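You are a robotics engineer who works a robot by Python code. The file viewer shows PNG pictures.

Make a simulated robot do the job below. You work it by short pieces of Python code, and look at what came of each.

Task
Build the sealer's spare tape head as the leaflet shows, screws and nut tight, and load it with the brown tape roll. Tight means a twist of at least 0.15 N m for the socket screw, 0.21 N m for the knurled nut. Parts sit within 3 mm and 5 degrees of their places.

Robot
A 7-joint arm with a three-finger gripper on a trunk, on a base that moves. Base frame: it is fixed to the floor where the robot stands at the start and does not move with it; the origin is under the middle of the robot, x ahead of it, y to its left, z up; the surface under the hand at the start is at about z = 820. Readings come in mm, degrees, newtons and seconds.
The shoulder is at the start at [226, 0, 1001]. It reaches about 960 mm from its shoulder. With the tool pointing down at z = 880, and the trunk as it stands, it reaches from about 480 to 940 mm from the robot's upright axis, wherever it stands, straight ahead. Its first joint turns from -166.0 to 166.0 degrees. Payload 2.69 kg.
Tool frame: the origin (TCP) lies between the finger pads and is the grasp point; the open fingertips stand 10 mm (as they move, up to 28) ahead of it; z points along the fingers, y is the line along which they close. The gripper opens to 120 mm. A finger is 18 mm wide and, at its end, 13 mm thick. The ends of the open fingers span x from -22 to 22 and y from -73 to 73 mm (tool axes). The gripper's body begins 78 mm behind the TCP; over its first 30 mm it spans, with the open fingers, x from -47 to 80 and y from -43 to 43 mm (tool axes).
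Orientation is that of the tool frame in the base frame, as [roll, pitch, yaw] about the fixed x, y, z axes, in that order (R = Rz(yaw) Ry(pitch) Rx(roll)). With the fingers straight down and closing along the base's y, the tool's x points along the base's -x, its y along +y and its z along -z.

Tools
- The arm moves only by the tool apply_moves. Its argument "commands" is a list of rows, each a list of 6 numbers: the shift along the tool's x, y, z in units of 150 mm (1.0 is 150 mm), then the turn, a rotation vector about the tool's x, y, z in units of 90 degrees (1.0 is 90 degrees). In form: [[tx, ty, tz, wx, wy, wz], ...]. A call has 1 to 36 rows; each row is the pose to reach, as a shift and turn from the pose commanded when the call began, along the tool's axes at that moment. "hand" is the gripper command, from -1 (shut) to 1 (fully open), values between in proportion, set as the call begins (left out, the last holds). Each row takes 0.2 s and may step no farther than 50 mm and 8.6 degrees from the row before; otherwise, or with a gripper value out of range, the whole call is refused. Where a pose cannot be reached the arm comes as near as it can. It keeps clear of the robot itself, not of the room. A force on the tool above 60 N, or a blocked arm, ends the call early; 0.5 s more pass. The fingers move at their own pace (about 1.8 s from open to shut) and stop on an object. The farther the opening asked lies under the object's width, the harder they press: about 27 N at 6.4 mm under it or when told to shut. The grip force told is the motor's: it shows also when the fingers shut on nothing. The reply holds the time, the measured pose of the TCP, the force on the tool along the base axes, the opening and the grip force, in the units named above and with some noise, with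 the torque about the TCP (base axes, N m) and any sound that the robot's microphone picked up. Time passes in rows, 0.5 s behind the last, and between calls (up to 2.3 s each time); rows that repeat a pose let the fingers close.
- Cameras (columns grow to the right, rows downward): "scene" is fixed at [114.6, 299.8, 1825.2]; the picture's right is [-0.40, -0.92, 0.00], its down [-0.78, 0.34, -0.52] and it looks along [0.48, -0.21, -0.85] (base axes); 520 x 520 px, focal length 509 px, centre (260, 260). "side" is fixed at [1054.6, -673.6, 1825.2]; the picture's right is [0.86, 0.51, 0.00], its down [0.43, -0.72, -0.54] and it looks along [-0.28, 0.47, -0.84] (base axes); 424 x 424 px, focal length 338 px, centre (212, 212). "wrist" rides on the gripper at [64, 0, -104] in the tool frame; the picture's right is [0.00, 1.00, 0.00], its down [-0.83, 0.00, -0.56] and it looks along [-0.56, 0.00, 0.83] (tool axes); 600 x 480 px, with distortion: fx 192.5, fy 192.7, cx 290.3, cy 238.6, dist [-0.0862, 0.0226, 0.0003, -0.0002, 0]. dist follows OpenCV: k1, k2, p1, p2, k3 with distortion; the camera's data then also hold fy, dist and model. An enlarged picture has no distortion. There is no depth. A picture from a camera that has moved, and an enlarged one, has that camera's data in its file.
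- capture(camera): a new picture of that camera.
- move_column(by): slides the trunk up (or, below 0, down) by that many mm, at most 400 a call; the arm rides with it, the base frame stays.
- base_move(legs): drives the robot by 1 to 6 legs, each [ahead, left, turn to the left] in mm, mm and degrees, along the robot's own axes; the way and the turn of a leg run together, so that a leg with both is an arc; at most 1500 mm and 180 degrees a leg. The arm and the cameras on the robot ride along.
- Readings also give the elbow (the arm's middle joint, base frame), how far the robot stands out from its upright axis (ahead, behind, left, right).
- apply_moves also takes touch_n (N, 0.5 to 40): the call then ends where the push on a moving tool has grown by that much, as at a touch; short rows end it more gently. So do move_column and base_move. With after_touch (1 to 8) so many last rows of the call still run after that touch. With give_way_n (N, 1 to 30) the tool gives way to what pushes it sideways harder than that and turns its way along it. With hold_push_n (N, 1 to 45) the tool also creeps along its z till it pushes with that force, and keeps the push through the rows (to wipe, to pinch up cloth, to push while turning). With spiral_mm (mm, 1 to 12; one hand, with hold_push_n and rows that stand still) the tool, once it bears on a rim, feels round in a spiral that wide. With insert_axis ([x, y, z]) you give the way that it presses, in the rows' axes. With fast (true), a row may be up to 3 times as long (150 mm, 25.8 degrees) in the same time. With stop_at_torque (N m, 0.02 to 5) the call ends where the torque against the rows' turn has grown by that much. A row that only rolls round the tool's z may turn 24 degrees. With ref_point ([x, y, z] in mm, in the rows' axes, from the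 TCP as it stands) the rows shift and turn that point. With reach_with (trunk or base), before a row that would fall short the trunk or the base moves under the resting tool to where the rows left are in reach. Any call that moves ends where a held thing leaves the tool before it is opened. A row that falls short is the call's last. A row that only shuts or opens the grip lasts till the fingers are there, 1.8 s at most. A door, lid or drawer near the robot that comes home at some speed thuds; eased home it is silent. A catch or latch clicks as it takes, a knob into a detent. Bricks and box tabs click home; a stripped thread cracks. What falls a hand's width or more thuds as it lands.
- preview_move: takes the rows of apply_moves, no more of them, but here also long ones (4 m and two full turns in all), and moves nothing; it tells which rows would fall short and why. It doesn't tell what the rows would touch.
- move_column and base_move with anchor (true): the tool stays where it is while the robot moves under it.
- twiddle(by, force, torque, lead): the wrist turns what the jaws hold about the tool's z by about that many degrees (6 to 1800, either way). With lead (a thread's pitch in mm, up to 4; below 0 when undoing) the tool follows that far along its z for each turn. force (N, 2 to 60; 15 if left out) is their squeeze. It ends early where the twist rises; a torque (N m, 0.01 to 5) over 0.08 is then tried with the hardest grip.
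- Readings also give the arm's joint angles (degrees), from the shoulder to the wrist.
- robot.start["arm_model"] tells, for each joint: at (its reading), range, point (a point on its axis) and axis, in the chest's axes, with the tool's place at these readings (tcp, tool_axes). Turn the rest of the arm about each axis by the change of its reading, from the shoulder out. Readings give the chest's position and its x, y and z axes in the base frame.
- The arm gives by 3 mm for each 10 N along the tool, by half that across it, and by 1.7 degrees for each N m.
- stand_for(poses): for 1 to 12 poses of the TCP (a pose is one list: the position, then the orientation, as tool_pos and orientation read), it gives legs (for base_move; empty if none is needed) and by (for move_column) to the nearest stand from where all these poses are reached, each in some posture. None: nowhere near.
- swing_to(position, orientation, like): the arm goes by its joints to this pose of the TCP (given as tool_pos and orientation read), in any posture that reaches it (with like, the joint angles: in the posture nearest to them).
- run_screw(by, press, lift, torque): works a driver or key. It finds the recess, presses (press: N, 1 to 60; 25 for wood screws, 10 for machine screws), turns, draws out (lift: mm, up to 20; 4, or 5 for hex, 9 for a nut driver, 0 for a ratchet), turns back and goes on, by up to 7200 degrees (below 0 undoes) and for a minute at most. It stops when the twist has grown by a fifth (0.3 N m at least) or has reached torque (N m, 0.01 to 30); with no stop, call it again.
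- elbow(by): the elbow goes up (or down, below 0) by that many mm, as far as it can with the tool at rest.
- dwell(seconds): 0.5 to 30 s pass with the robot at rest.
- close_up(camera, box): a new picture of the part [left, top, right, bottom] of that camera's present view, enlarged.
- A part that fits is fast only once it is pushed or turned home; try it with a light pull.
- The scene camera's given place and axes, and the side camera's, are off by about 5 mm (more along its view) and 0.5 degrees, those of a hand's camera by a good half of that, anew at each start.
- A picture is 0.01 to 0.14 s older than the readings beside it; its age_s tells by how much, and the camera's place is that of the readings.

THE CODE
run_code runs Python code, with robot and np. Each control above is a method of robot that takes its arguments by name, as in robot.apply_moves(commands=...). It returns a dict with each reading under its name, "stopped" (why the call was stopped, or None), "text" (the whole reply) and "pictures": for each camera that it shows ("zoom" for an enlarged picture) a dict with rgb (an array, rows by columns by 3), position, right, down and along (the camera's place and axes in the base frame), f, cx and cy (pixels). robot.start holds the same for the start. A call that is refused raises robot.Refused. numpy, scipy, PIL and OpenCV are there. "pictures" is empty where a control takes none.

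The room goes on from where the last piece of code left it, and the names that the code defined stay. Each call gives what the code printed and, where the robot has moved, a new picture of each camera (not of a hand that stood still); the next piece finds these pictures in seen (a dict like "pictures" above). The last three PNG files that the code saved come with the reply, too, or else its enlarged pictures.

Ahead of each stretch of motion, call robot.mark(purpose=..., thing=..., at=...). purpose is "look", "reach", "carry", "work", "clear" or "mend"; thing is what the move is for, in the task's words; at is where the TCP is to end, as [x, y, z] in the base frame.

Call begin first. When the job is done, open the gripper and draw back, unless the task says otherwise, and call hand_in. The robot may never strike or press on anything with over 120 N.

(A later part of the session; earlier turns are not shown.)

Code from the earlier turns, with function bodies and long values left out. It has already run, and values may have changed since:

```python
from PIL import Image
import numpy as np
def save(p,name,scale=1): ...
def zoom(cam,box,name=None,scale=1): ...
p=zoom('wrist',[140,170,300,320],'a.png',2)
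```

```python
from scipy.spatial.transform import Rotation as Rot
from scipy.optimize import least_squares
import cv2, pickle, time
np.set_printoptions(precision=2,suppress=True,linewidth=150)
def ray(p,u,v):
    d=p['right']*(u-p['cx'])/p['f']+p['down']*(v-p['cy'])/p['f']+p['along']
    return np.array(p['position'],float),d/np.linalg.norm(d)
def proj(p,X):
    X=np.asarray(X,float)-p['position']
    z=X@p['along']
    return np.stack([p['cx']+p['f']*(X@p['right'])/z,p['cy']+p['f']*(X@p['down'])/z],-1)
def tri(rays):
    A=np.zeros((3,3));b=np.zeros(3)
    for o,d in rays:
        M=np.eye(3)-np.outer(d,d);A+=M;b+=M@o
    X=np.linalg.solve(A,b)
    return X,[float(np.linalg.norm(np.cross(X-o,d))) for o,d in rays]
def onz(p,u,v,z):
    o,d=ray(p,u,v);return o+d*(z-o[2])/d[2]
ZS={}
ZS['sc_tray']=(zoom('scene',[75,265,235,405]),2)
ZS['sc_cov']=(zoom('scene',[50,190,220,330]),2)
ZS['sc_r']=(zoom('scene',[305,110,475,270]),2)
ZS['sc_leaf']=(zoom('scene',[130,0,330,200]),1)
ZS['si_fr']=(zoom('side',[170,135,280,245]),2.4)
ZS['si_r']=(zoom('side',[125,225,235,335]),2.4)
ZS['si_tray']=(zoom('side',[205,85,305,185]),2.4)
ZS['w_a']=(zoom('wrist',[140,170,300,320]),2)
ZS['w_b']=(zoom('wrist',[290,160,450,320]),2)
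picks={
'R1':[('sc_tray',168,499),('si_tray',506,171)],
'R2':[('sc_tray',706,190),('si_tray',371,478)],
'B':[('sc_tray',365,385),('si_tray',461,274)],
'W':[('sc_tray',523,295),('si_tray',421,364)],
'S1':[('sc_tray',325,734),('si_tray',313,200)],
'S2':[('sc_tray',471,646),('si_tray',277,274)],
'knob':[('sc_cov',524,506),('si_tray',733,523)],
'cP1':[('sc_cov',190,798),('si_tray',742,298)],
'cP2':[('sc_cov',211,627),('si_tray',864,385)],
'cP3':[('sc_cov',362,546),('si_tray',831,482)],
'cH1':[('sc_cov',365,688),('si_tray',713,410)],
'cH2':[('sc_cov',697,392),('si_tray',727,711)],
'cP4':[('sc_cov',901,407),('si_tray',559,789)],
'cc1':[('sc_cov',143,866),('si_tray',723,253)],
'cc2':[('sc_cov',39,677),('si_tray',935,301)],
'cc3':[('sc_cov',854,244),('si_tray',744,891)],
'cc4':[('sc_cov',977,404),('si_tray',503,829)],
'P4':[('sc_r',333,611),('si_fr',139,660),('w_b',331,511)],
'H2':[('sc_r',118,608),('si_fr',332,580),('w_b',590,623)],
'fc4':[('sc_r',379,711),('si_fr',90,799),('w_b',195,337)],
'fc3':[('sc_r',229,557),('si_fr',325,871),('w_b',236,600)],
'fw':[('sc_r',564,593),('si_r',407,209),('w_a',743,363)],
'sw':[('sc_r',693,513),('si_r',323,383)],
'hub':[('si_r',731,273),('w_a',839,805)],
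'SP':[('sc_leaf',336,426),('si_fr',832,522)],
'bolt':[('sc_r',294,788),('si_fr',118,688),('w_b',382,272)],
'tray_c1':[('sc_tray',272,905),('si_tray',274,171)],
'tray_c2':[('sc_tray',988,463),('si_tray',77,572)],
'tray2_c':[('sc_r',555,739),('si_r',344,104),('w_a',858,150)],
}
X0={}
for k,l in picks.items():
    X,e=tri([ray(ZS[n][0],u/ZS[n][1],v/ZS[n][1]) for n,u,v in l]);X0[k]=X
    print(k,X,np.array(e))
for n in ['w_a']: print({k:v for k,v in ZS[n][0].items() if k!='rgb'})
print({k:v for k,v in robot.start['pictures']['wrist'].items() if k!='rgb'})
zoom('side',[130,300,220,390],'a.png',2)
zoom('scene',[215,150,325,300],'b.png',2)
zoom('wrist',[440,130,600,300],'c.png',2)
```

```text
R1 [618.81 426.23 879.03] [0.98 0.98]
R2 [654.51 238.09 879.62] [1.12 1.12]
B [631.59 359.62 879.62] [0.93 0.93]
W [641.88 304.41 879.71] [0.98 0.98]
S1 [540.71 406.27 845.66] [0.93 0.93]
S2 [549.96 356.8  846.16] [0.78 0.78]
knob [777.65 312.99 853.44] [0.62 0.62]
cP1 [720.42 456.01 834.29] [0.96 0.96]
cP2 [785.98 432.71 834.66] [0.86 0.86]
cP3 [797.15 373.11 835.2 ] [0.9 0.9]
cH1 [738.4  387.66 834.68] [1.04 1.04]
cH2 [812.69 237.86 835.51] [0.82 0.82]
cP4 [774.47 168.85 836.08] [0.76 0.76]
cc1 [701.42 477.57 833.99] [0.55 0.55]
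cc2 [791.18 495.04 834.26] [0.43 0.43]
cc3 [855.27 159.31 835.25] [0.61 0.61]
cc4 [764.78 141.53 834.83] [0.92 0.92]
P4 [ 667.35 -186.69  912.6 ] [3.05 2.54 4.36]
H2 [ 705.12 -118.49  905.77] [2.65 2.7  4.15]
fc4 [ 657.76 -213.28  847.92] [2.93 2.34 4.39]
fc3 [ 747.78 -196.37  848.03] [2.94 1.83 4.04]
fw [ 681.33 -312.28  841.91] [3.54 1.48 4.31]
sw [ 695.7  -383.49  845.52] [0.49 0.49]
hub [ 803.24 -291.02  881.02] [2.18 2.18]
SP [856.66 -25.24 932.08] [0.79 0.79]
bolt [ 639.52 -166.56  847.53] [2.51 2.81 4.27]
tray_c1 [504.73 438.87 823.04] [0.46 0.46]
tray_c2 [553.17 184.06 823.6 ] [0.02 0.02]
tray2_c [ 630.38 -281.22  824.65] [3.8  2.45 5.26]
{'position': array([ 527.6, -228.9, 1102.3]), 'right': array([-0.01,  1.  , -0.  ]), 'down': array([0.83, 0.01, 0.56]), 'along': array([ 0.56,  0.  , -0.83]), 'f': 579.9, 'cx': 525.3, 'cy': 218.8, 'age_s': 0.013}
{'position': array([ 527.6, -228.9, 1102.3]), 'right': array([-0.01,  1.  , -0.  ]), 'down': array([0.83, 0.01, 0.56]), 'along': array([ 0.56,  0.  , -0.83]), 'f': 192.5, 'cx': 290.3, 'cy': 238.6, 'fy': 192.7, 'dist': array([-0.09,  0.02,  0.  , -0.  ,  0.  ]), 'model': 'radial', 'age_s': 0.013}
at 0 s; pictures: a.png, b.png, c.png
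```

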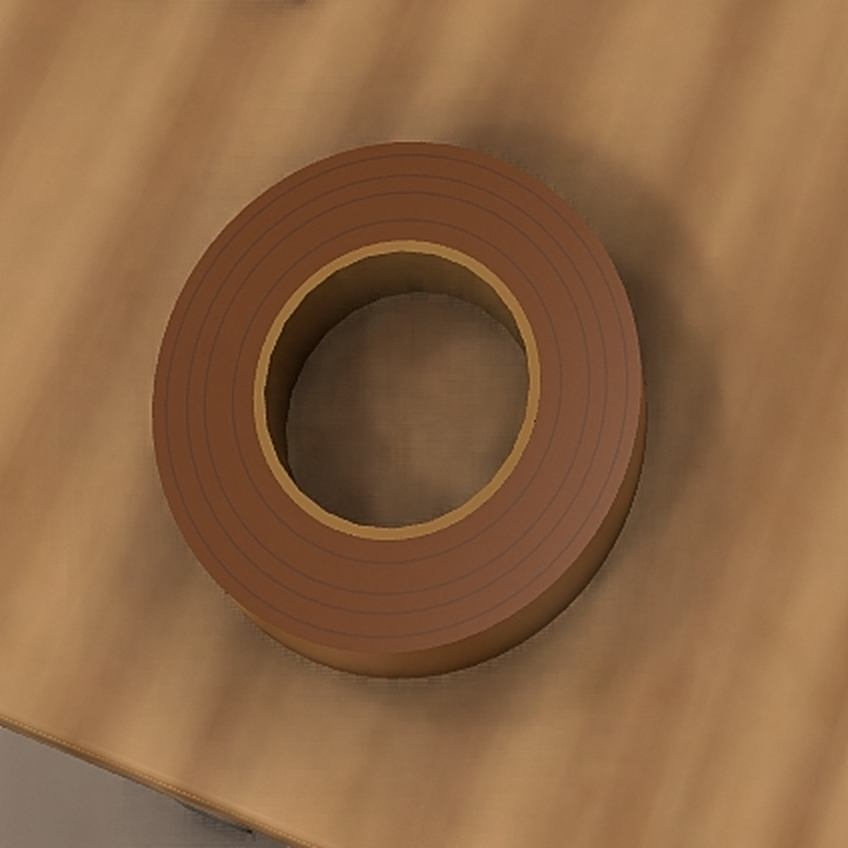

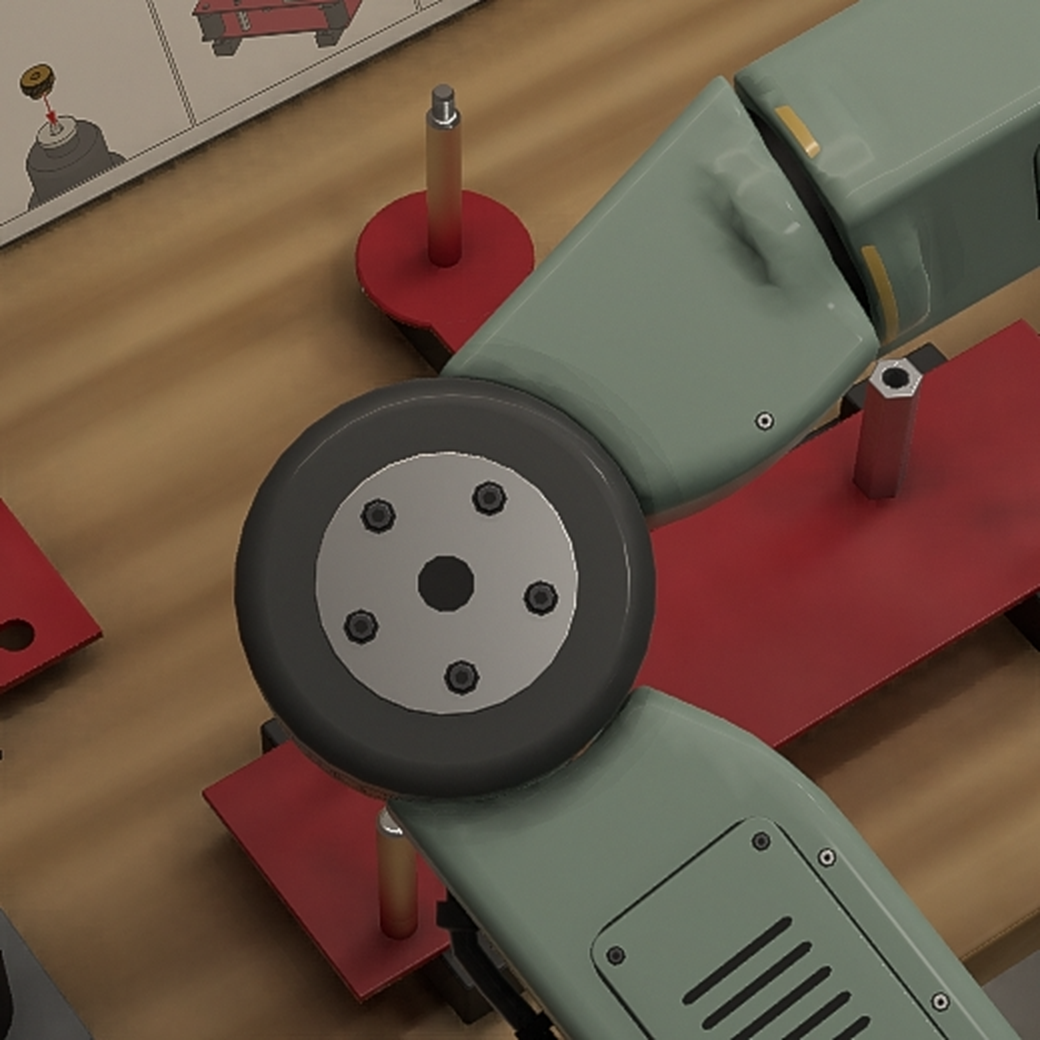

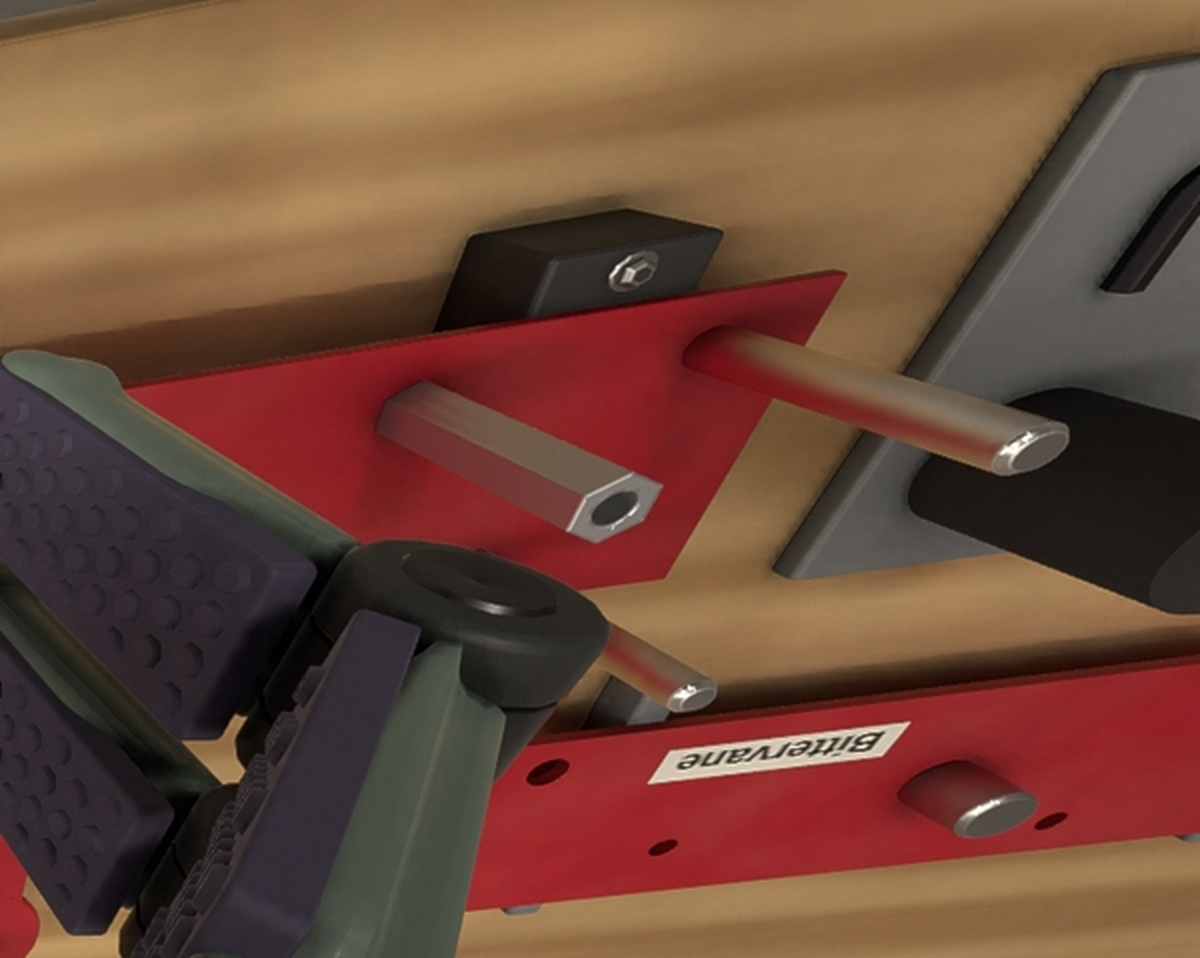

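```python
np.set_printoptions(precision=4,suppress=True,linewidth=150)
for i in range(4):
    r=robot.capture(camera='wrist');p=r['pictures']['wrist']
    print(list(r.keys()),p['position'],p['right'],p['down'],p['along'],p['age_s'])
print(r['text'])
ZS['w_c']=(zoom('wrist',[440,130,600,300]),2)
ZS['sc_m']=(zoom('scene',[215,150,325,300]),2)
ZS['si_tape']=(zoom('side',[130,300,220,390]),2)
print(robot.start['text'])
import inspect
print([m for m in dir(robot) if not m.startswith('_')])
```

```text
['stopped', 'text', 'taken', 'pictures'] [ 527.6 -228.9 1102.3] [-0.0055  1.     -0.0011] [0.8312 0.0052 0.556 ] [ 0.556   0.0022 -0.8312] 0.013
['stopped', 'text', 'taken', 'pictures'] [ 527.6 -228.9 1102.3] [-0.0055  1.     -0.0011] [0.8312 0.0052 0.556 ] [ 0.556   0.0022 -0.8312] 0.013
['stopped', 'text', 'taken', 'pictures'] [ 527.6 -228.9 1102.3] [-0.0055  1.     -0.0011] [0.8312 0.0052 0.556 ] [ 0.556   0.0022 -0.8312] 0.013
['stopped', 'text', 'taken', 'pictures'] [ 527.6 -228.9 1102.3] [-0.0055  1.     -0.0011] [0.8312 0.0052 0.556 ] [ 0.556   0.0022 -0.8312] 0.013
taken
time_s: 0.0
tool_pos: [591.2, -227.2, 999.4]
orientation: [180.0, -0.1, 180.0]
contact_force: [0.4, 0.2, -0.3]
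wrist_torque: [-0.01, 0.03, 0.01]
grip_width: 120.2
grip_force: 0.1
joint angles: [-26.1, 110.6, 69.2, 105.9, 63.9, 103.0, 93.3]
elbow: [540.4, 117.6, 1140.8]
trunk travel left (down, up): [-578.0, 35.0]
robot x, y, heading: [3.5, -4.4, -0.0]
stands out: [640.0, 306.0, 306.0, 310.0]
chest position: [126.4, 0.0, 1001.8]
chest axes: [[1.0, 0.0, 0.0], [0.0, 1.0, 0.0], [0.0, 0.0, 1.0]]
['Refused', 'start']
at 0 s; pictures: 031_zoom.png, 032_zoom.png, 033_zoom.png
```

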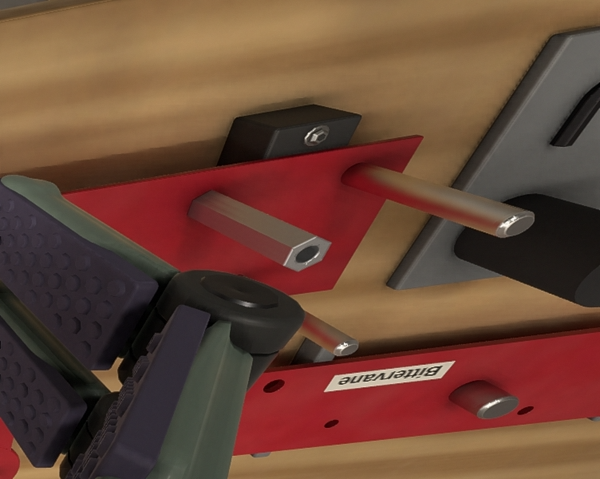

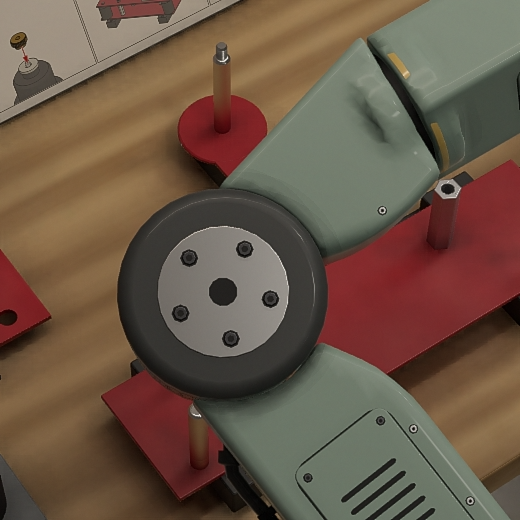

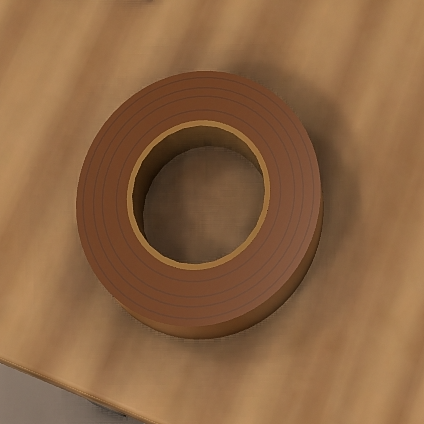

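```python
np.set_printoptions(precision=2,suppress=True,linewidth=150)
from scipy.ndimage import map_coordinates, gaussian_filter
from PIL import ImageDraw
DIST=np.array([-0.0862,0.0226,0.0003,-0.0002,0])
def projfull(p,X):
    X=np.atleast_2d(np.asarray(X,float))-p['position']
    x=X@p['right']/(X@p['along']);y=X@p['down']/(X@p['along'])
    if 'dist' in p:
        k1,k2,p1,p2,k3=DIST;r2=x*x+y*y;g=1+k1*r2+k2*r2*r2
        x,y=x*g+2*p1*x*y+p2*(r2+2*x*x),y*g+p1*(r2+2*y*y)+2*p2*x*y
    return np.stack([p['cx']+p['f']*x,p['cy']+p.get('fy',p['f'])*y],-1)
def cap(cam): return robot.capture(camera=cam)['pictures'][cam]
def lookat(cam,X,half=None,full=None):
    full=full or cap(cam);H,W=full['rgb'].shape[:2]
    u,v=projfull(full,X)[0]
    bw,bh=W/6,H/6
    if half is not None:
        d=(np.asarray(X)-full['position'])@full['along'];s=max(1,2*half*full['f']/d/bh);bw*=s;bh*=s
    bw=min(bw,W);bh=min(bh,H)
    l=np.clip(u-bw/2,0,W-bw);t=np.clip(v-bh/2,0,H-bh)
    return zoom(cam,[int(round(l)),int(round(t)),int(round(l))+int(round(bw)),int(round(t))+int(round(bh))])
def sample(p,P):
    uv=proj(p,P);im=p['rgb'].astype(np.float32)
    return np.stack([map_coordinates(im[...,c],[uv[...,1]-.5,uv[...,0]-.5],order=1,mode='constant') for c in range(3)],-1)
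def ortho(p,X,half,n=300):
    g=(np.arange(n)+.5)/n*2*half-half
    P=np.zeros((n,n,3));P[...,0]=X[0]-g[:,None];P[...,1]=X[1]-g[None,:];P[...,2]=X[2]
    return sample(p,P)   # up=+x, left=+y
def fitc(p,X,r,tol=1.5,arc=None,sign=0,it=3,fixr=False):
    X=np.array(X,float);th=np.radians(np.arange(0,360,4.) if arc is None else np.arange(arc[0],arc[1],3.))
    for k in range(it):
        t=tol if k==0 else min(tol,max(0.7,tol/2**k))
        rr=r+np.arange(-t-.5,t+.5,0.04)
        P=np.zeros((len(th),len(rr),3));P[...,0]=X[0]+np.cos(th)[:,None]*rr;P[...,1]=X[1]+np.sin(th)[:,None]*rr;P[...,2]=X[2]
        S=np.sqrt(sample(p,P)+4);G=gaussian_filter(S,(0.7,4,0),order=(0,1,0),mode='nearest')
        M=np.linalg.norm(G,axis=-1) if sign==0 else sign*G.sum(-1)
        M[:,:10]=0;M[:,-10:]=0
        j=M.argmax(1);w=M.max(1);Q=P[np.arange(len(th)),j,:2];ok=w>0.25*np.median(w)
        if fixr:
            s=least_squares(lambda a:np.linalg.norm(Q[ok]-a[:2],axis=1)-r,[X[0],X[1]],loss='cauchy',f_scale=0.15);X[:2]=s.x
        else:
            s=least_squares(lambda a:np.linalg.norm(Q[ok]-a[:2],axis=1)-a[2],[X[0],X[1],r],loss='cauchy',f_scale=0.15);X[:2]=s.x[:2];r=s.x[2]
    return X,r,float(np.median(np.abs(s.fun))),Q
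def tile(p,X,half,circles=(),label='',n=260,gain=1.0,pts=None):
    o=ortho(p,X,half,n);im=Image.fromarray(np.clip(255*(o/255*gain)**0.7,0,255).astype(np.uint8));d=ImageDraw.Draw(im);s=n/2/half
    for C,r in circles:
        u=n/2-(C[1]-X[1])*s;v=n/2-(C[0]-X[0])*s
        for a in np.radians(np.arange(0,360,15)): d.point((u+r*s*np.cos(a)-.5,v+r*s*np.sin(a)-.5),fill=(0,255,0))
        d.line([u-3,v,u+3,v],fill=(0,255,0));d.line([u,v-3,u,v+3],fill=(0,255,0))
    d.text((2,2),label,fill=(255,255,0));return im
def montage(ims,name,cols=4):
    w,h=ims[0].size;rows=(len(ims)+cols-1)//cols;M=Image.new('RGB',(w*cols,h*rows))
    for i,im in enumerate(ims):M.paste(im,(i%cols*w,i//cols*h))
    M.save(name)
more={'P1':[('si_fr',415,92),('w_c',1033,449)],'H1':[('si_fr',367,233),('w_c',615,508)],'P2':[('si_fr',530,191),('w_c',693,694)]}
for k,l in more.items():
    X,e=tri([ray(ZS[n][0],u/ZS[n][1],v/ZS[n][1]) for n,u,v in l]);X0[k]=X;print(k,X,e)
X0['P3']=onz(ZS['si_fr'][0],481/2.4,304/2.4,912.6);X0['nut']=onz(ZS['si_r'][0],249/2.4,502/2.4,850);X0['tape']=onz(ZS['si_tape'][0],397/2,389/2,868)
print(X0['P3'],X0['nut'],X0['tape'])
ims=[]
for k in ['R1','R2','B','W','S1','S2','knob','SP','P4','H2']:
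    for cam in ['scene','side']:
        p=lookat(cam,X0[k]);ims.append(tile(p,X0[k],26,label=k+' '+cam))
montage(ims,'a.png')
```

```text
P1 [612.62  98.45 912.2 ] [2.2017982843213733, 2.201798284321384]
H1 [630.49  31.33 904.42] [2.7337417485349476, 2.7337417485349946]
P2 [677.69  76.68 910.74] [2.0321884455012014, 2.032188445501266]
[691.65  13.2  912.6 ] [ 700.45 -432.14  850.  ] [ 858.57 -552.87  868.  ]
at 0 s; pictures: a.png
```

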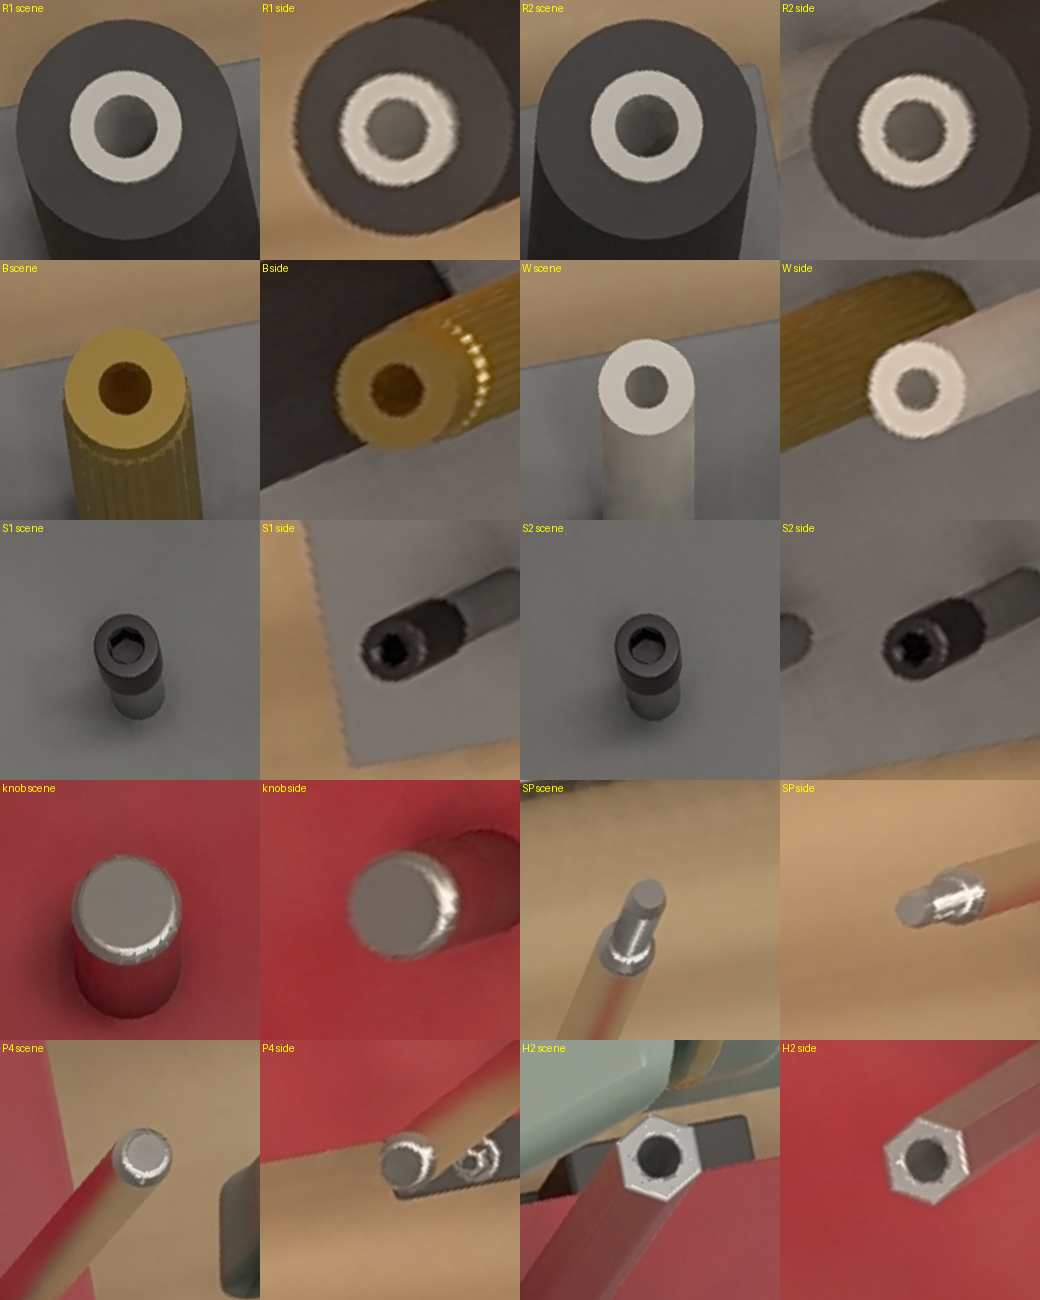

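```python
# ---- joint fit of cameras and points
OBS=[]   # (point, station, x, y, sigma(rad))
ST={}    # station -> dict(cam, pos, R)  R columns right,down,along
def camR(p):
    R=np.stack([p['right'],p['down'],p['along']],1);U,_,V=np.linalg.svd(R);return U@V
def station(name,cam,p): ST[name]=dict(cam=cam,pos=np.array(p['position'],float),R=camR(p))
station('scene','scene',ZS['sc_r'][0]);station('side','side',ZS['si_r'][0]);station('w0','wrist',ZS['w_a'][0])
def addobs(pt,st,p,u,v,sig):
    global OBS
    OBS=[o for o in OBS if not(o[0]==pt and o[1]==st)]
    OBS.append((pt,st,(u-p['cx'])/p['f'],(v-p['cy'])/p['f'],sig))
picks.update(more)
picks['P3']=[('si_fr',481,304)]
picks['knob'].append(('w_c',1000,816));picks['cP4'].append(('w_c',547,771));picks['cH2'].append(('w_c',663,847));picks['cP3'].append(('w_c',1051,821))
picks['fc1']=[('w_c',847,273),('sc_m',360,997)];picks['fc2']=[('w_c',665,577),('sc_m',202,794),('si_fr',608,207)]
picks['bolt1']=[('w_c',634,271),('si_fr',341,235)];picks['bolt3']=[('w_b',398,589),('si_fr',386,771)]
picks['SP']=[('sc_m',443,93),('si_fr',832,522)]
for k,l in picks.items():
    for n,u,v in l:
        p,s=ZS[n];st={'sc':'scene','si':'side','w_':'w0'}[n[:2]]
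        addobs(k,st,p,u/s,v/s,2.0/s/p['f'])
    if k not in X0: X0[k]=tri([ray(ZS[n][0],u/ZS[n][1],v/ZS[n][1]) for n,u,v in l])[0]
PT={k:X0[k].copy() for k in picks}
ZG=[['cP1','cP2','cP3','cP4','cH1','cH2','cc1','cc2','cc3','cc4'],['R1','R2','B','W'],['S1','S2'],['P1','P2','P3','P4'],['H1','H2'],['fc1','fc2','fc3','fc4'],['bolt','bolt1','bolt3'],['tray_c1','tray_c2']]
EXTRA=[]
CP={'scene':np.zeros(6),'side':np.zeros(6),'mount':np.zeros(6)}
SIGW=np.array([.6,.6,.6,.12,.12,.12])
def corr(pos,R,c): return pos+R@c[:3],R@Rot.from_rotvec(np.radians(c[3:])).as_matrix()
def campose(st,cp=None):
    cp=cp or CP;s=ST[st];pos,R=s['pos'],s['R']
    if s['cam']=='wrist':
        pos,R=corr(pos,R,cp['mount']);return corr(pos,R,cp.get(st,np.zeros(6)))
    return corr(pos,R,cp[st])
def BA(verbose=True):
    global COV,IDX
    for s in ST:
        if s not in CP:CP[s]=np.zeros(6)
    ck=list(CP);pk=[k for k in PT if any(o[0]==k for o in OBS)]
    x0=np.concatenate([CP[k] for k in ck]+[PT[k] for k in pk])
    pi={k:i for i,k in enumerate(pk)};sts=list(ST);si={k:i for i,k in enumerate(sts)}
    oi=np.array([pi[o[0]] for o in OBS]);os_=np.array([si[o[1]] for o in OBS]);oxy=np.array([o[2:4] for o in OBS]);osig=np.array([o[4] for o in OBS])
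    P0=np.array([PT[k] for k in pk])
    def un(x): return {k:x[6*i:6*i+6] for i,k in enumerate(ck)},x[6*len(ck):].reshape(-1,3)
    def res(x,parts=False):
        cp,P=un(x);cs=[campose(s,cp) for s in sts];Cp=np.array([c[0] for c in cs]);CR=np.array([c[1] for c in cs])
        q=np.einsum('ni,nij->nj',P[oi]-Cp[os_],CR[os_]);e=(q[:,:2]/q[:,2:]-oxy)/osig[:,None]
        if parts:return e,q[:,2]*osig
        n2=(e**2).sum(1,keepdims=True);e=e*np.sqrt(4*np.log1p(n2/4)/np.maximum(n2,1e-12))
        r=[e.ravel()]
        for k in ck:
            sg={'scene':np.array([4,4,7,.4,.4,.4]),'side':np.array([4,4,7,.4,.4,.4]),'mount':np.array([2.5,2.5,3.5,.25,.25,.25])}.get(k,ST.get(k,{}).get('sig',SIGW))
            r.append(cp[k]/sg)
        for g in ZG:
            z=np.array([P[pi[k],2] for k in g if k in pi])
            if len(z)>1:r.append((z-z.mean())/0.1)
        pt={k:P[i] for k,i in pi.items()}
        for f in EXTRA:r.append(np.atleast_1d(f(pt,cp)))
        r.append((P-P0).ravel()/200)
        return np.concatenate(r)
    s=least_squares(res,x0,method='lm' ,max_nfev=6000);cp,P=un(s.x)
    for k in ck:CP[k]=cp[k].copy()
    for k in pk:PT[k]=P[pi[k]].copy()
    COV=np.linalg.inv(s.jac.T@s.jac);sd=np.sqrt(np.diag(COV))
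    e,mm=res(s.x,True)
    if verbose:
        print('cost',round(s.cost,1),'n',len(OBS))
        for i,k in enumerate(ck):
            if k in('scene','side','mount') or i>=len(ck)-3:print(k,CP[k],'sd',sd[6*i:6*i+6])
        for o,ee,m in zip(OBS,e,mm):
            if np.linalg.norm(ee)>3:print('  outlier',o[0],o[1],ee*m)
    return {k:sd[6*len(ck)+3*pi[k]:][:3] for k in pk}
def fixp(p,st):
    pos,R=campose(st);q=dict(p);q.update(position=pos,right=R[:,0],down=R[:,1],along=R[:,2]);return q
sd=BA()
for k in PT:print(k,PT[k],sd[k])
```

```text
cost 8.4 n 85
scene [-0.87  2.38  0.73 -0.04 -0.12  0.29] sd [3.14 3.33 5.13 0.18 0.16 0.16]
side [ 1.53 -1.21  1.77  0.17 -0.02  0.17] sd [3.22 2.96 5.06 0.12 0.17 0.17]
mount [-1.39  0.51 -0.48 -0.08  0.01 -0.02] sd [2.09 2.23 2.95 0.19 0.16 0.16]
w0 [-0.08  0.03 -0.01 -0.02  0.   -0.01] sd [0.59 0.6  0.6  0.11 0.11 0.11]
R1 [618.32 430.28 881.32] [3.27 4.16 3.53]
R2 [653.3  242.54 881.32] [3.03 3.32 3.53]
B [630.91 363.88 881.33] [3.18 3.84 3.53]
W [640.97 308.77 881.33] [3.11 3.59 3.53]
S1 [540.14 410.65 848.33] [3.24 4.08 3.82]
S2 [549.23 361.34 848.33] [3.16 3.84 3.82]
knob [776.82 316.96 854.34] [3.35 3.8  3.65]
cP1 [719.98 459.84 836.42] [3.5  4.44 3.69]
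cP2 [785.48 436.44 836.42] [3.6  4.39 3.69]
cP3 [796.61 377.04 836.43] [3.51 4.12 3.69]
cH1 [737.75 391.64 836.42] [3.43 4.12 3.69]
cH2 [811.63 241.93 836.42] [3.36 3.51 3.69]
cP4 [773.18 173.23 836.42] [3.18 3.19 3.69]
cc1 [700.97 481.29 836.42] [3.5  4.54 3.69]
cc2 [790.8  498.49 836.42] [3.72 4.72 3.69]
cc3 [853.79 163.28 836.41] [3.4  3.3  3.69]
cc4 [763.14 145.83 836.41] [3.16 3.12 3.69]
P4 [ 666.41 -184.07  912.09] [2.65 2.23 3.29]
H2 [ 704.51 -115.73  905.36] [2.75 2.31 3.32]
fc4 [ 656.57 -210.59  848.3 ] [2.71 2.27 3.51]
fc3 [ 746.62 -193.89  848.3 ] [2.91 2.35 3.51]
fw [ 679.45 -309.19  843.2 ] [2.78 2.37 3.62]
sw [ 692.38 -378.02  843.56] [2.85 2.5  3.74]
hub [ 801.75 -289.88  885.08] [2.97 2.42 3.44]
SP [855.25 -20.93 932.35] [3.1  2.67 3.32]
bolt [ 638.75 -163.7   846.46] [2.7  2.27 3.56]
tray_c1 [504.28 443.31 825.53] [3.31 4.27 3.91]
tray_c2 [551.61 189.03 825.53] [2.97 3.12 3.91]
tray2_c [ 628.88 -278.04  825.36] [2.73 2.32 3.75]
P1 [612.92 102.51 912.08] [2.76 2.88 3.29]
H1 [630.79  34.01 905.35] [2.72 2.65 3.32]
P2 [678.25  78.54 912.08] [2.84 2.82 3.29]
P3 [689.93  19.41 912.08] [2.86 2.75 3.29]
fc1 [594.07 123.9  848.32] [2.83 2.88 3.51]
fc2 [683.5  140.9  848.29] [2.96 3.   3.51]
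bolt1 [594.6   72.78 846.46] [2.8  2.85 3.56]
bolt3 [ 743.63 -144.24  846.46] [2.93 2.39 3.56]
at 0 s; pictures: none, as the robot has not moved
```

```python
def Rof(o): return Rot.from_euler('xyz',o,degrees=True).as_matrix()
s0=robot.start
Rt=Rof(s0['orientation']);T=np.array(s0['tool_pos'])
w=ST['w0'];print('cam in tool',Rt.T@(w['pos']-T));np.set_printoptions(precision=4);print(Rt.T@w['R']);np.set_printoptions(precision=2)
zoom('wrist',[160,190,260,270],'a.png',2);ZS['w_f1']=(zoom('wrist',[160,190,260,270]),2)
zoom('wrist',[350,180,450,260],'b.png',2);ZS['w_f2']=(zoom('wrist',[350,180,450,260]),2)
zoom('side',[115,140,186,211],'c.png',2.4)
def down(yaw): return Rot.from_euler('xyz',[180,0,yaw],degrees=True).as_matrix()
for nm,P in [('R1',[618,430,890]),('knob',[777,317,860]),('SP',[855,-21,870]),('hub',[802,-290,880]),('nut',[700,-428,860]),('tape',[810,-520,870]),('S1',[540,410,860])]:
    print(nm,robot.stand_for(poses=[P+[180,0,-169]])['text'])
```

```text
cam in tool [  63.78   -1.7  -102.79]
[[ 0.0055 -0.8302 -0.5574]
 [ 1.      0.0052  0.0022]
 [ 0.0011 -0.5574  0.8302]]
R1 legs: [[0.0, 75.0, 0.0]]
by: 0.0
knob legs: [[75.0, 0.0, 0.0]]
by: 0.0
SP legs: [[75.0, 0.0, 0.0]]
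by: 0.0
hub legs: [[75.0, -75.0, 0.0]]
by: 0.0
nut legs: [[75.0, -75.0, 0.0]]
by: 0.0
tape legs: [[150.0, -150.0, 0.0]]
by: 0.0
S1 legs: []
by: 0.0
at 0 s; pictures: scene, wrist, side, a.png, b.png, c.png
```

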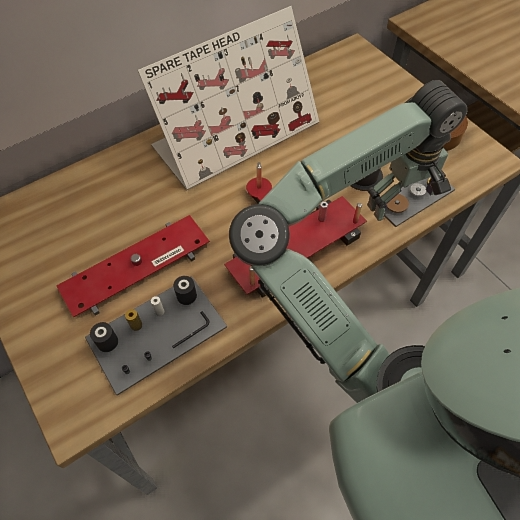

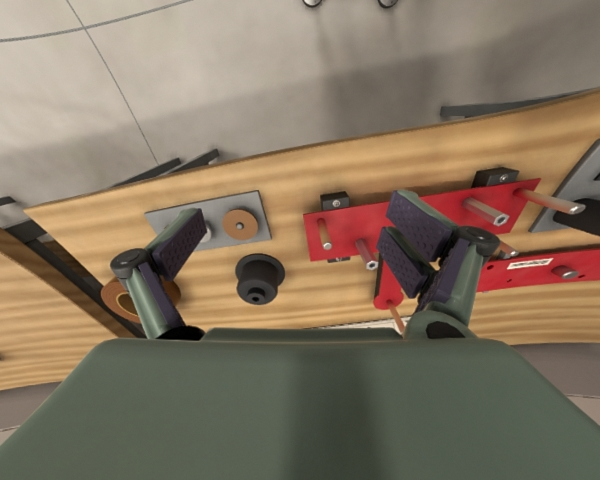

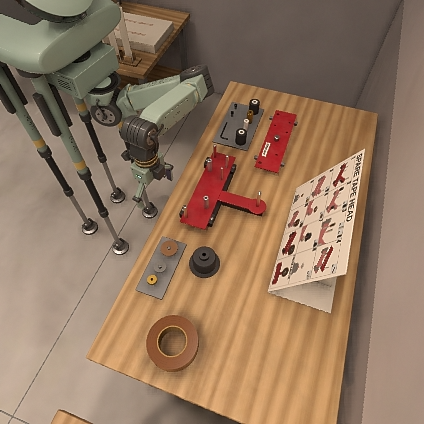

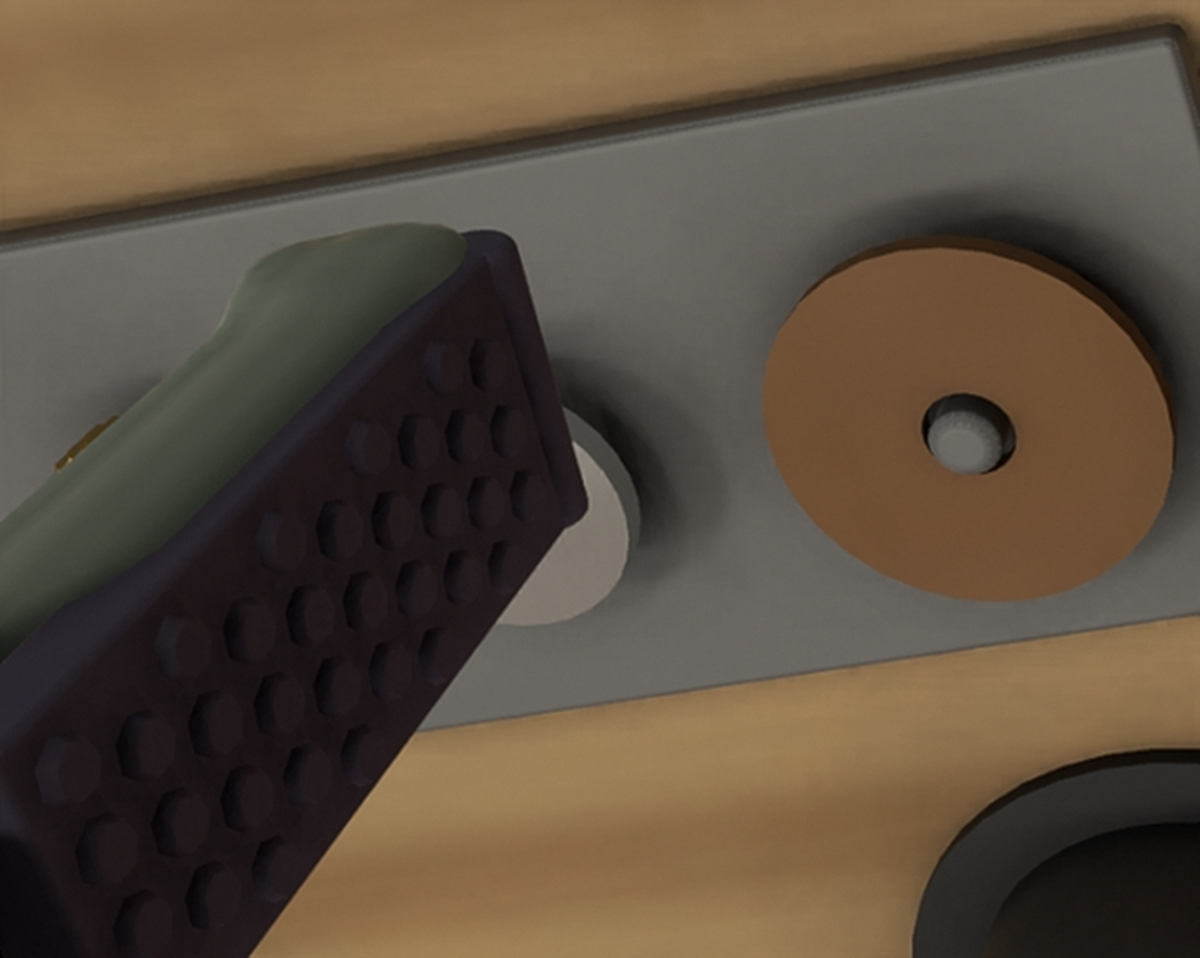

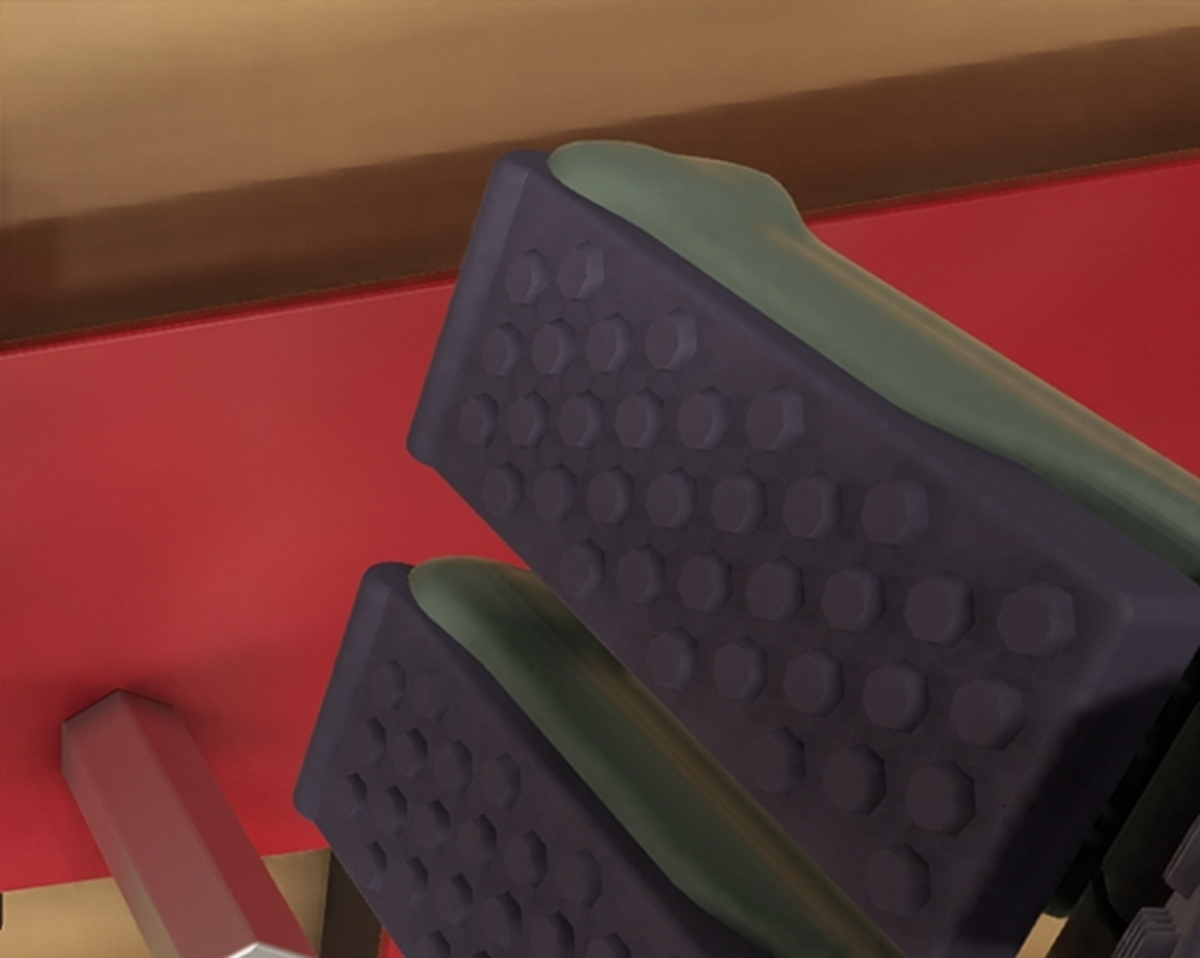

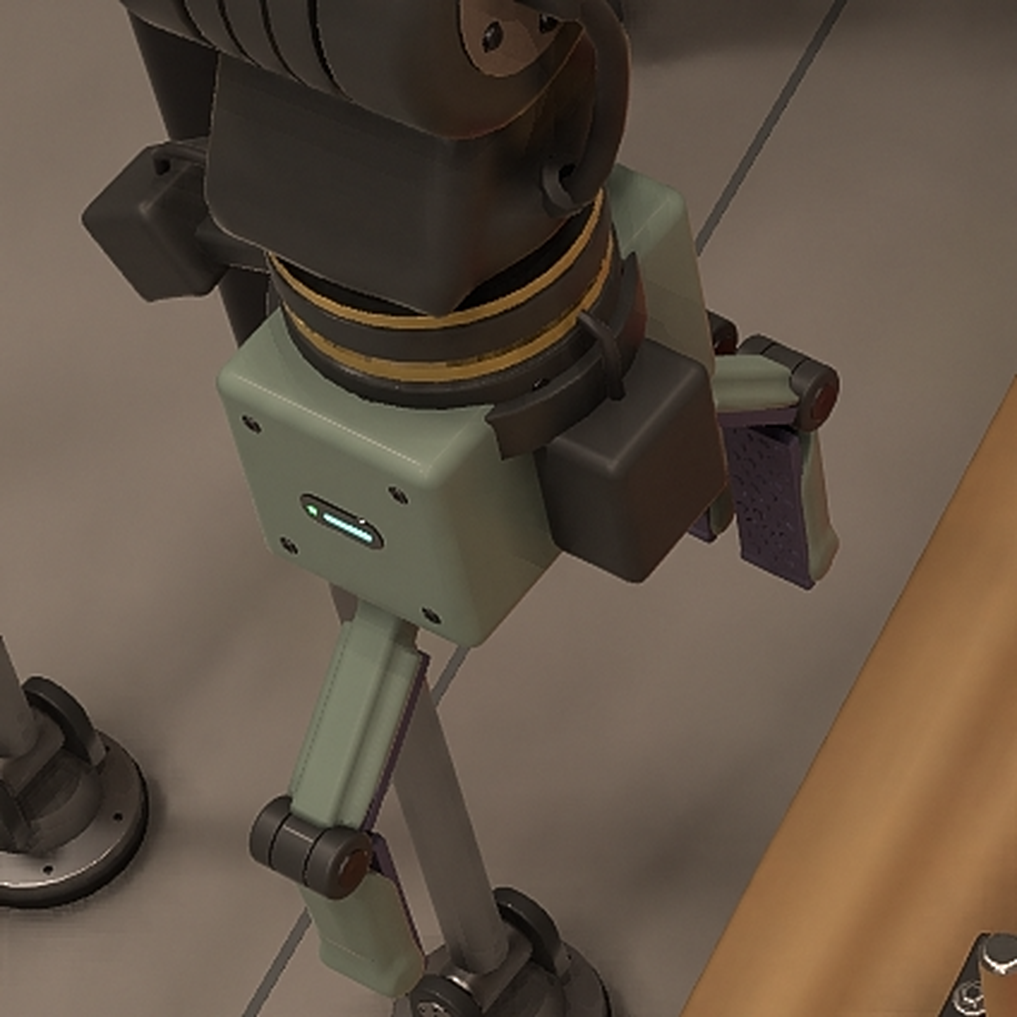

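```python
Y=-169.3
al={'R1':[618,430,890],'R1h':[618,430,990],'knob':[777,317,870],'knobh':[777,317,980],'SP':[855,-21,870],'SPh':[855,-21,1030],'hub':[802,-290,880],'nut':[700,-428,860],'S1':[540,410,860],'P1':[613,102,910]}
print(robot.stand_for(poses=[P+[180,0,Y] for P in al.values()])['text'])
print(robot.stand_for(poses=[P+[180,0,Y] for P in list(al.values())+[[810,-520,870]]])['text'])
print(robot.stand_for(poses=[al[k]+[180,0,Y] for k in ['R1','R1h','knob','knobh','S1','P1']])['text'])
print(robot.stand_for(poses=[P+[180,0,Y] for P in [al[k] for k in ['SP','SPh','hub','nut']]+[[810,-520,870],[810,-520,990]]])['text'])
CMD=dict(p=np.array([591.5,-228.2,1000.3]),R=down(180))
def torow(p,R,c=None):
    c=c or CMD
    return list(c['R'].T@(np.asarray(p,float)-c['p'])/150)+list(Rot.from_matrix(c['R'].T@R).as_rotvec(degrees=True)/90)
for k,P in al.items():
    print(k,robot.preview_move(commands=[torow([P[0],P[1],1000],down(Y)),torow(P,down(Y))])['text'])
# table edge
sc=fixp(s0['pictures']['scene'],'scene')
for uv in [(57,465),(519,166),(358,35),(186,190),(319,121)]: print(onz(sc,*uv,820))
print(onz(sc,139,69,1020),onz(sc,291,6,1020))
# fingertip corners in tool frame (nominal mount)
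Rm=np.array([[0,1,0],[-0.8305,0,-0.557],[-0.557,0,0.8305]]).T;pm=np.array([64,0,-104.])
def rayt(p,u,v): return Rm@np.array([(u-p['cx'])/p['f'],(v-p['cy'])/p['f'],1])
for n,u,v in [('w_f1',515,230),('w_f1',590,515),('w_f2',499,152),('w_f2',404,453),('w_f2',367,564),('w_f2',291,810)]:
    d=rayt(ZS[n][0],u/2,v/2);print(n,pm+d*(10-pm[2])/d[2], pm+d*60/abs(d[1]))
```

```text
legs: [[150.0, 0.0, 0.0]]
by: 0.0
legs: [[225.0, -75.0, 0.0]]
by: 0.0
legs: [[75.0, 75.0, 0.0]]
by: 0.0
legs: [[225.0, -150.0, 0.0]]
by: 0.0
R1 would fall short: row 1, 2 (row 1: joint 6, 7 at its end (1 is at the shoulder); short by 33.0 mm and 0.0 degrees; another posture of the arm reaches the last pose; with reach_with the robot looks for a place from which the rows are in reach)
R1h would fall short: row 1, 2 (row 1: joint 6, 7 at its end (1 is at the shoulder); short by 33.0 mm and 0.0 degrees; another posture of the arm reaches the last pose; with reach_with the robot looks for a place from which the rows are in reach)
knob every row is in reach
knobh every row is in reach
SP every row is in reach
SPh every row is in reach
hub every row is in reach
nut every row is in reach
S1 every row is in reach
P1 every row is in reach
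[422.41 581.72 820.  ]
[ 664.24 -675.13  820.  ]
[1314.5  -566.29  820.  ]
[942.93 142.86 820.  ]
[1023.78 -276.86  820.  ]
[1176.75  152.43 1020.  ] [1257.04 -292.51 1020.  ]
w_f1 [ 11.49 -58.33  10.  ] [  9.98 -60.    13.27]
w_f1 [ -7.56 -58.71  10.  ] [ -9.13 -60.    12.5 ]
w_f2 [23.89 64.32 10.  ] [26.58 60.    2.34]
w_f2 [ 5.24 64.3  10.  ] [ 9.16 60.    2.38]
w_f2 [-2.51 64.16 10.  ] [ 1.81 60.    2.6 ]
w_f2 [-21.69  64.24  10.  ] [-16.03  60.     2.48]
at 0 s; pictures: scene, wrist, side
```

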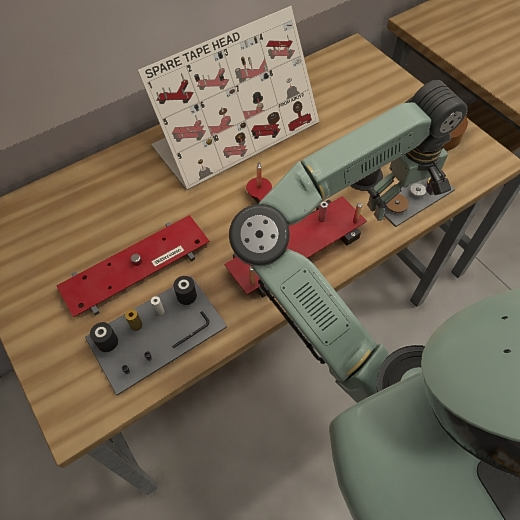

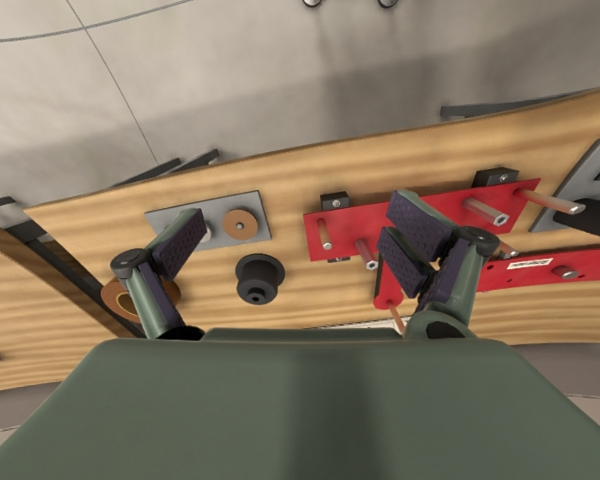

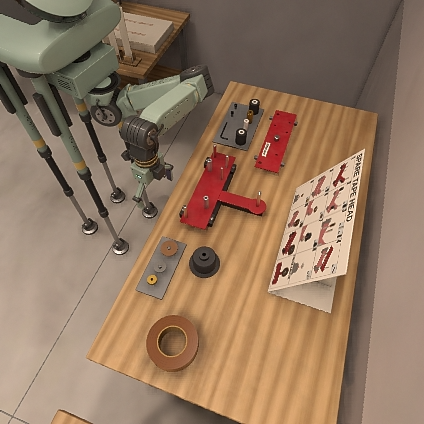

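```python
from scipy.spatial.transform import Slerp
LOG=[]
def polyline(pts,rad):
    pts=[np.array(p,float) for p in pts];out=[pts[0]]
    for i in range(1,len(pts)-1):
        a,b,c=pts[i-1:i+2];la,lc=np.linalg.norm(a-b),np.linalg.norm(c-b)
        rr=rad[i-1] if np.ndim(rad) else rad
        ra=min(rr,la*(1 if i==1 else .5));rc=min(rr,lc*(1 if i==len(pts)-2 else .5))
        A=b+(a-b)/la*ra;C=b+(c-b)/lc*rc
        for t in np.linspace(0,1,21):out.append((1-t)**2*A+2*t*(1-t)*b+t*t*C)
    out.append(pts[-1]);return np.array(out)
def plan(way,R=None,rad=40,vmax=42,v0=10,v1=6,acc=10,rspan=(0,1),rmax=7.5):
    P=polyline([CMD['p']]+list(way),rad);s=np.r_[0,np.cumsum(np.linalg.norm(np.diff(P,axis=0),axis=1))];L=max(s[-1],1e-6)
    R=CMD['R'] if R is None else R
    ang=np.degrees(Rot.from_matrix(CMD['R'].T@R).magnitude());sl=Slerp([0,1],Rot.from_matrix([CMD['R'],R]))
    n=1
    while True:
        i=np.arange(n);v=np.minimum(vmax,np.minimum(v0+acc*i,v1+acc*(n-1-i))).astype(float)
        f=np.cumsum(v)/v.sum();g=np.clip((f-rspan[0])/(rspan[1]-rspan[0]),0,1)
        if v.sum()>=L and np.max(np.diff(np.r_[0,g]))*ang<=rmax:break
        n+=1
    return [(np.array([np.interp(a*L,s,P[:,k]) for k in range(3)]),sl(b).as_matrix()) for a,b in zip(f,g)]
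def brief(r):
    print('t',r.get('time_s'),'pos',r['tool_pos'],'ori',r['orientation'],'F',r['contact_force'],'T',r['wrist_torque'],'w',r['grip_width'],'gf',r['grip_force'],'\n   q',r['joint angles'],'elb',r['elbow'],'chest',r['chest position'],'stopped',r['stopped'])
    known=('time_s','tool_pos','orientation','contact_force','wrist_torque','grip_width','grip_force','joint angles','elbow','trunk travel','robot x','stands out','chest ')
    for l in r['text'].splitlines():
        if not l.startswith(known):print('   >',l)
def hand_of(w): return float(np.clip(w/60-1,-1,1))
def run(poses,w=None,**kw):
    global LAST
    rows=[torow(p,R) for p,R in poses]
    if w is not None:kw['hand']=hand_of(w)
    r=robot.apply_moves(commands=[[float(x) for x in a] for a in rows],**kw);LAST=r
    if r['stopped'] or 'hold_push_n' in kw or 'give_way_n' in kw:
        CMD['p']=np.array(r['tool_pos'],float);CMD['R']=poses[-1][1]
    else: CMD['p'],CMD['R']=poses[-1][0].copy(),poses[-1][1]
    LOG.append((dict(CMD),{k:v for k,v in r.items() if k!='pictures'}))
    brief(r);print('   meas-cmd',np.array(r['tool_pos'])-CMD['p'],'rot',Rot.from_matrix(Rof(r['orientation'])@CMD['R'].T).as_rotvec(degrees=True));return r
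def prev(poses): print(len(poses),'rows;',robot.preview_move(commands=[[float(x) for x in torow(p,R)] for p,R in poses])['text'])
def hold(n): return [(CMD['p'].copy(),CMD['R'])]*n
YAW=190.7
ps=plan([[650,225,1000],[653.3,242.5,938]],down(YAW),rad=70)
prev(ps)
robot.mark(purpose='reach',thing='black roller',at=[653.3,242.5,886])
r=run(ps,w=62)
```

```text
16 rows; every row is in reach
t 3.7 pos [653.1, 241.5, 937.2] ori [-180.0, 0.1, -169.4] F [-0.2, 0.6, -0.6] T [0.01, -0.04, -0.03] w 62.0 gf 0.0 
   q [-80.7, 102.2, 75.0, 99.3, 75.2, 102.4, 147.6] elb [315.6, 341.5, 1087.4] chest [126.3, 1.5, 1000.0] stopped None
   > joints allow a turn about the tool's z of: [20.0, -110.0]
   meas-cmd [-0.2 -1.  -0.8] rot [ 0.02 -0.1  -0.1 ]
at 4 s; pictures: scene, wrist, side
```

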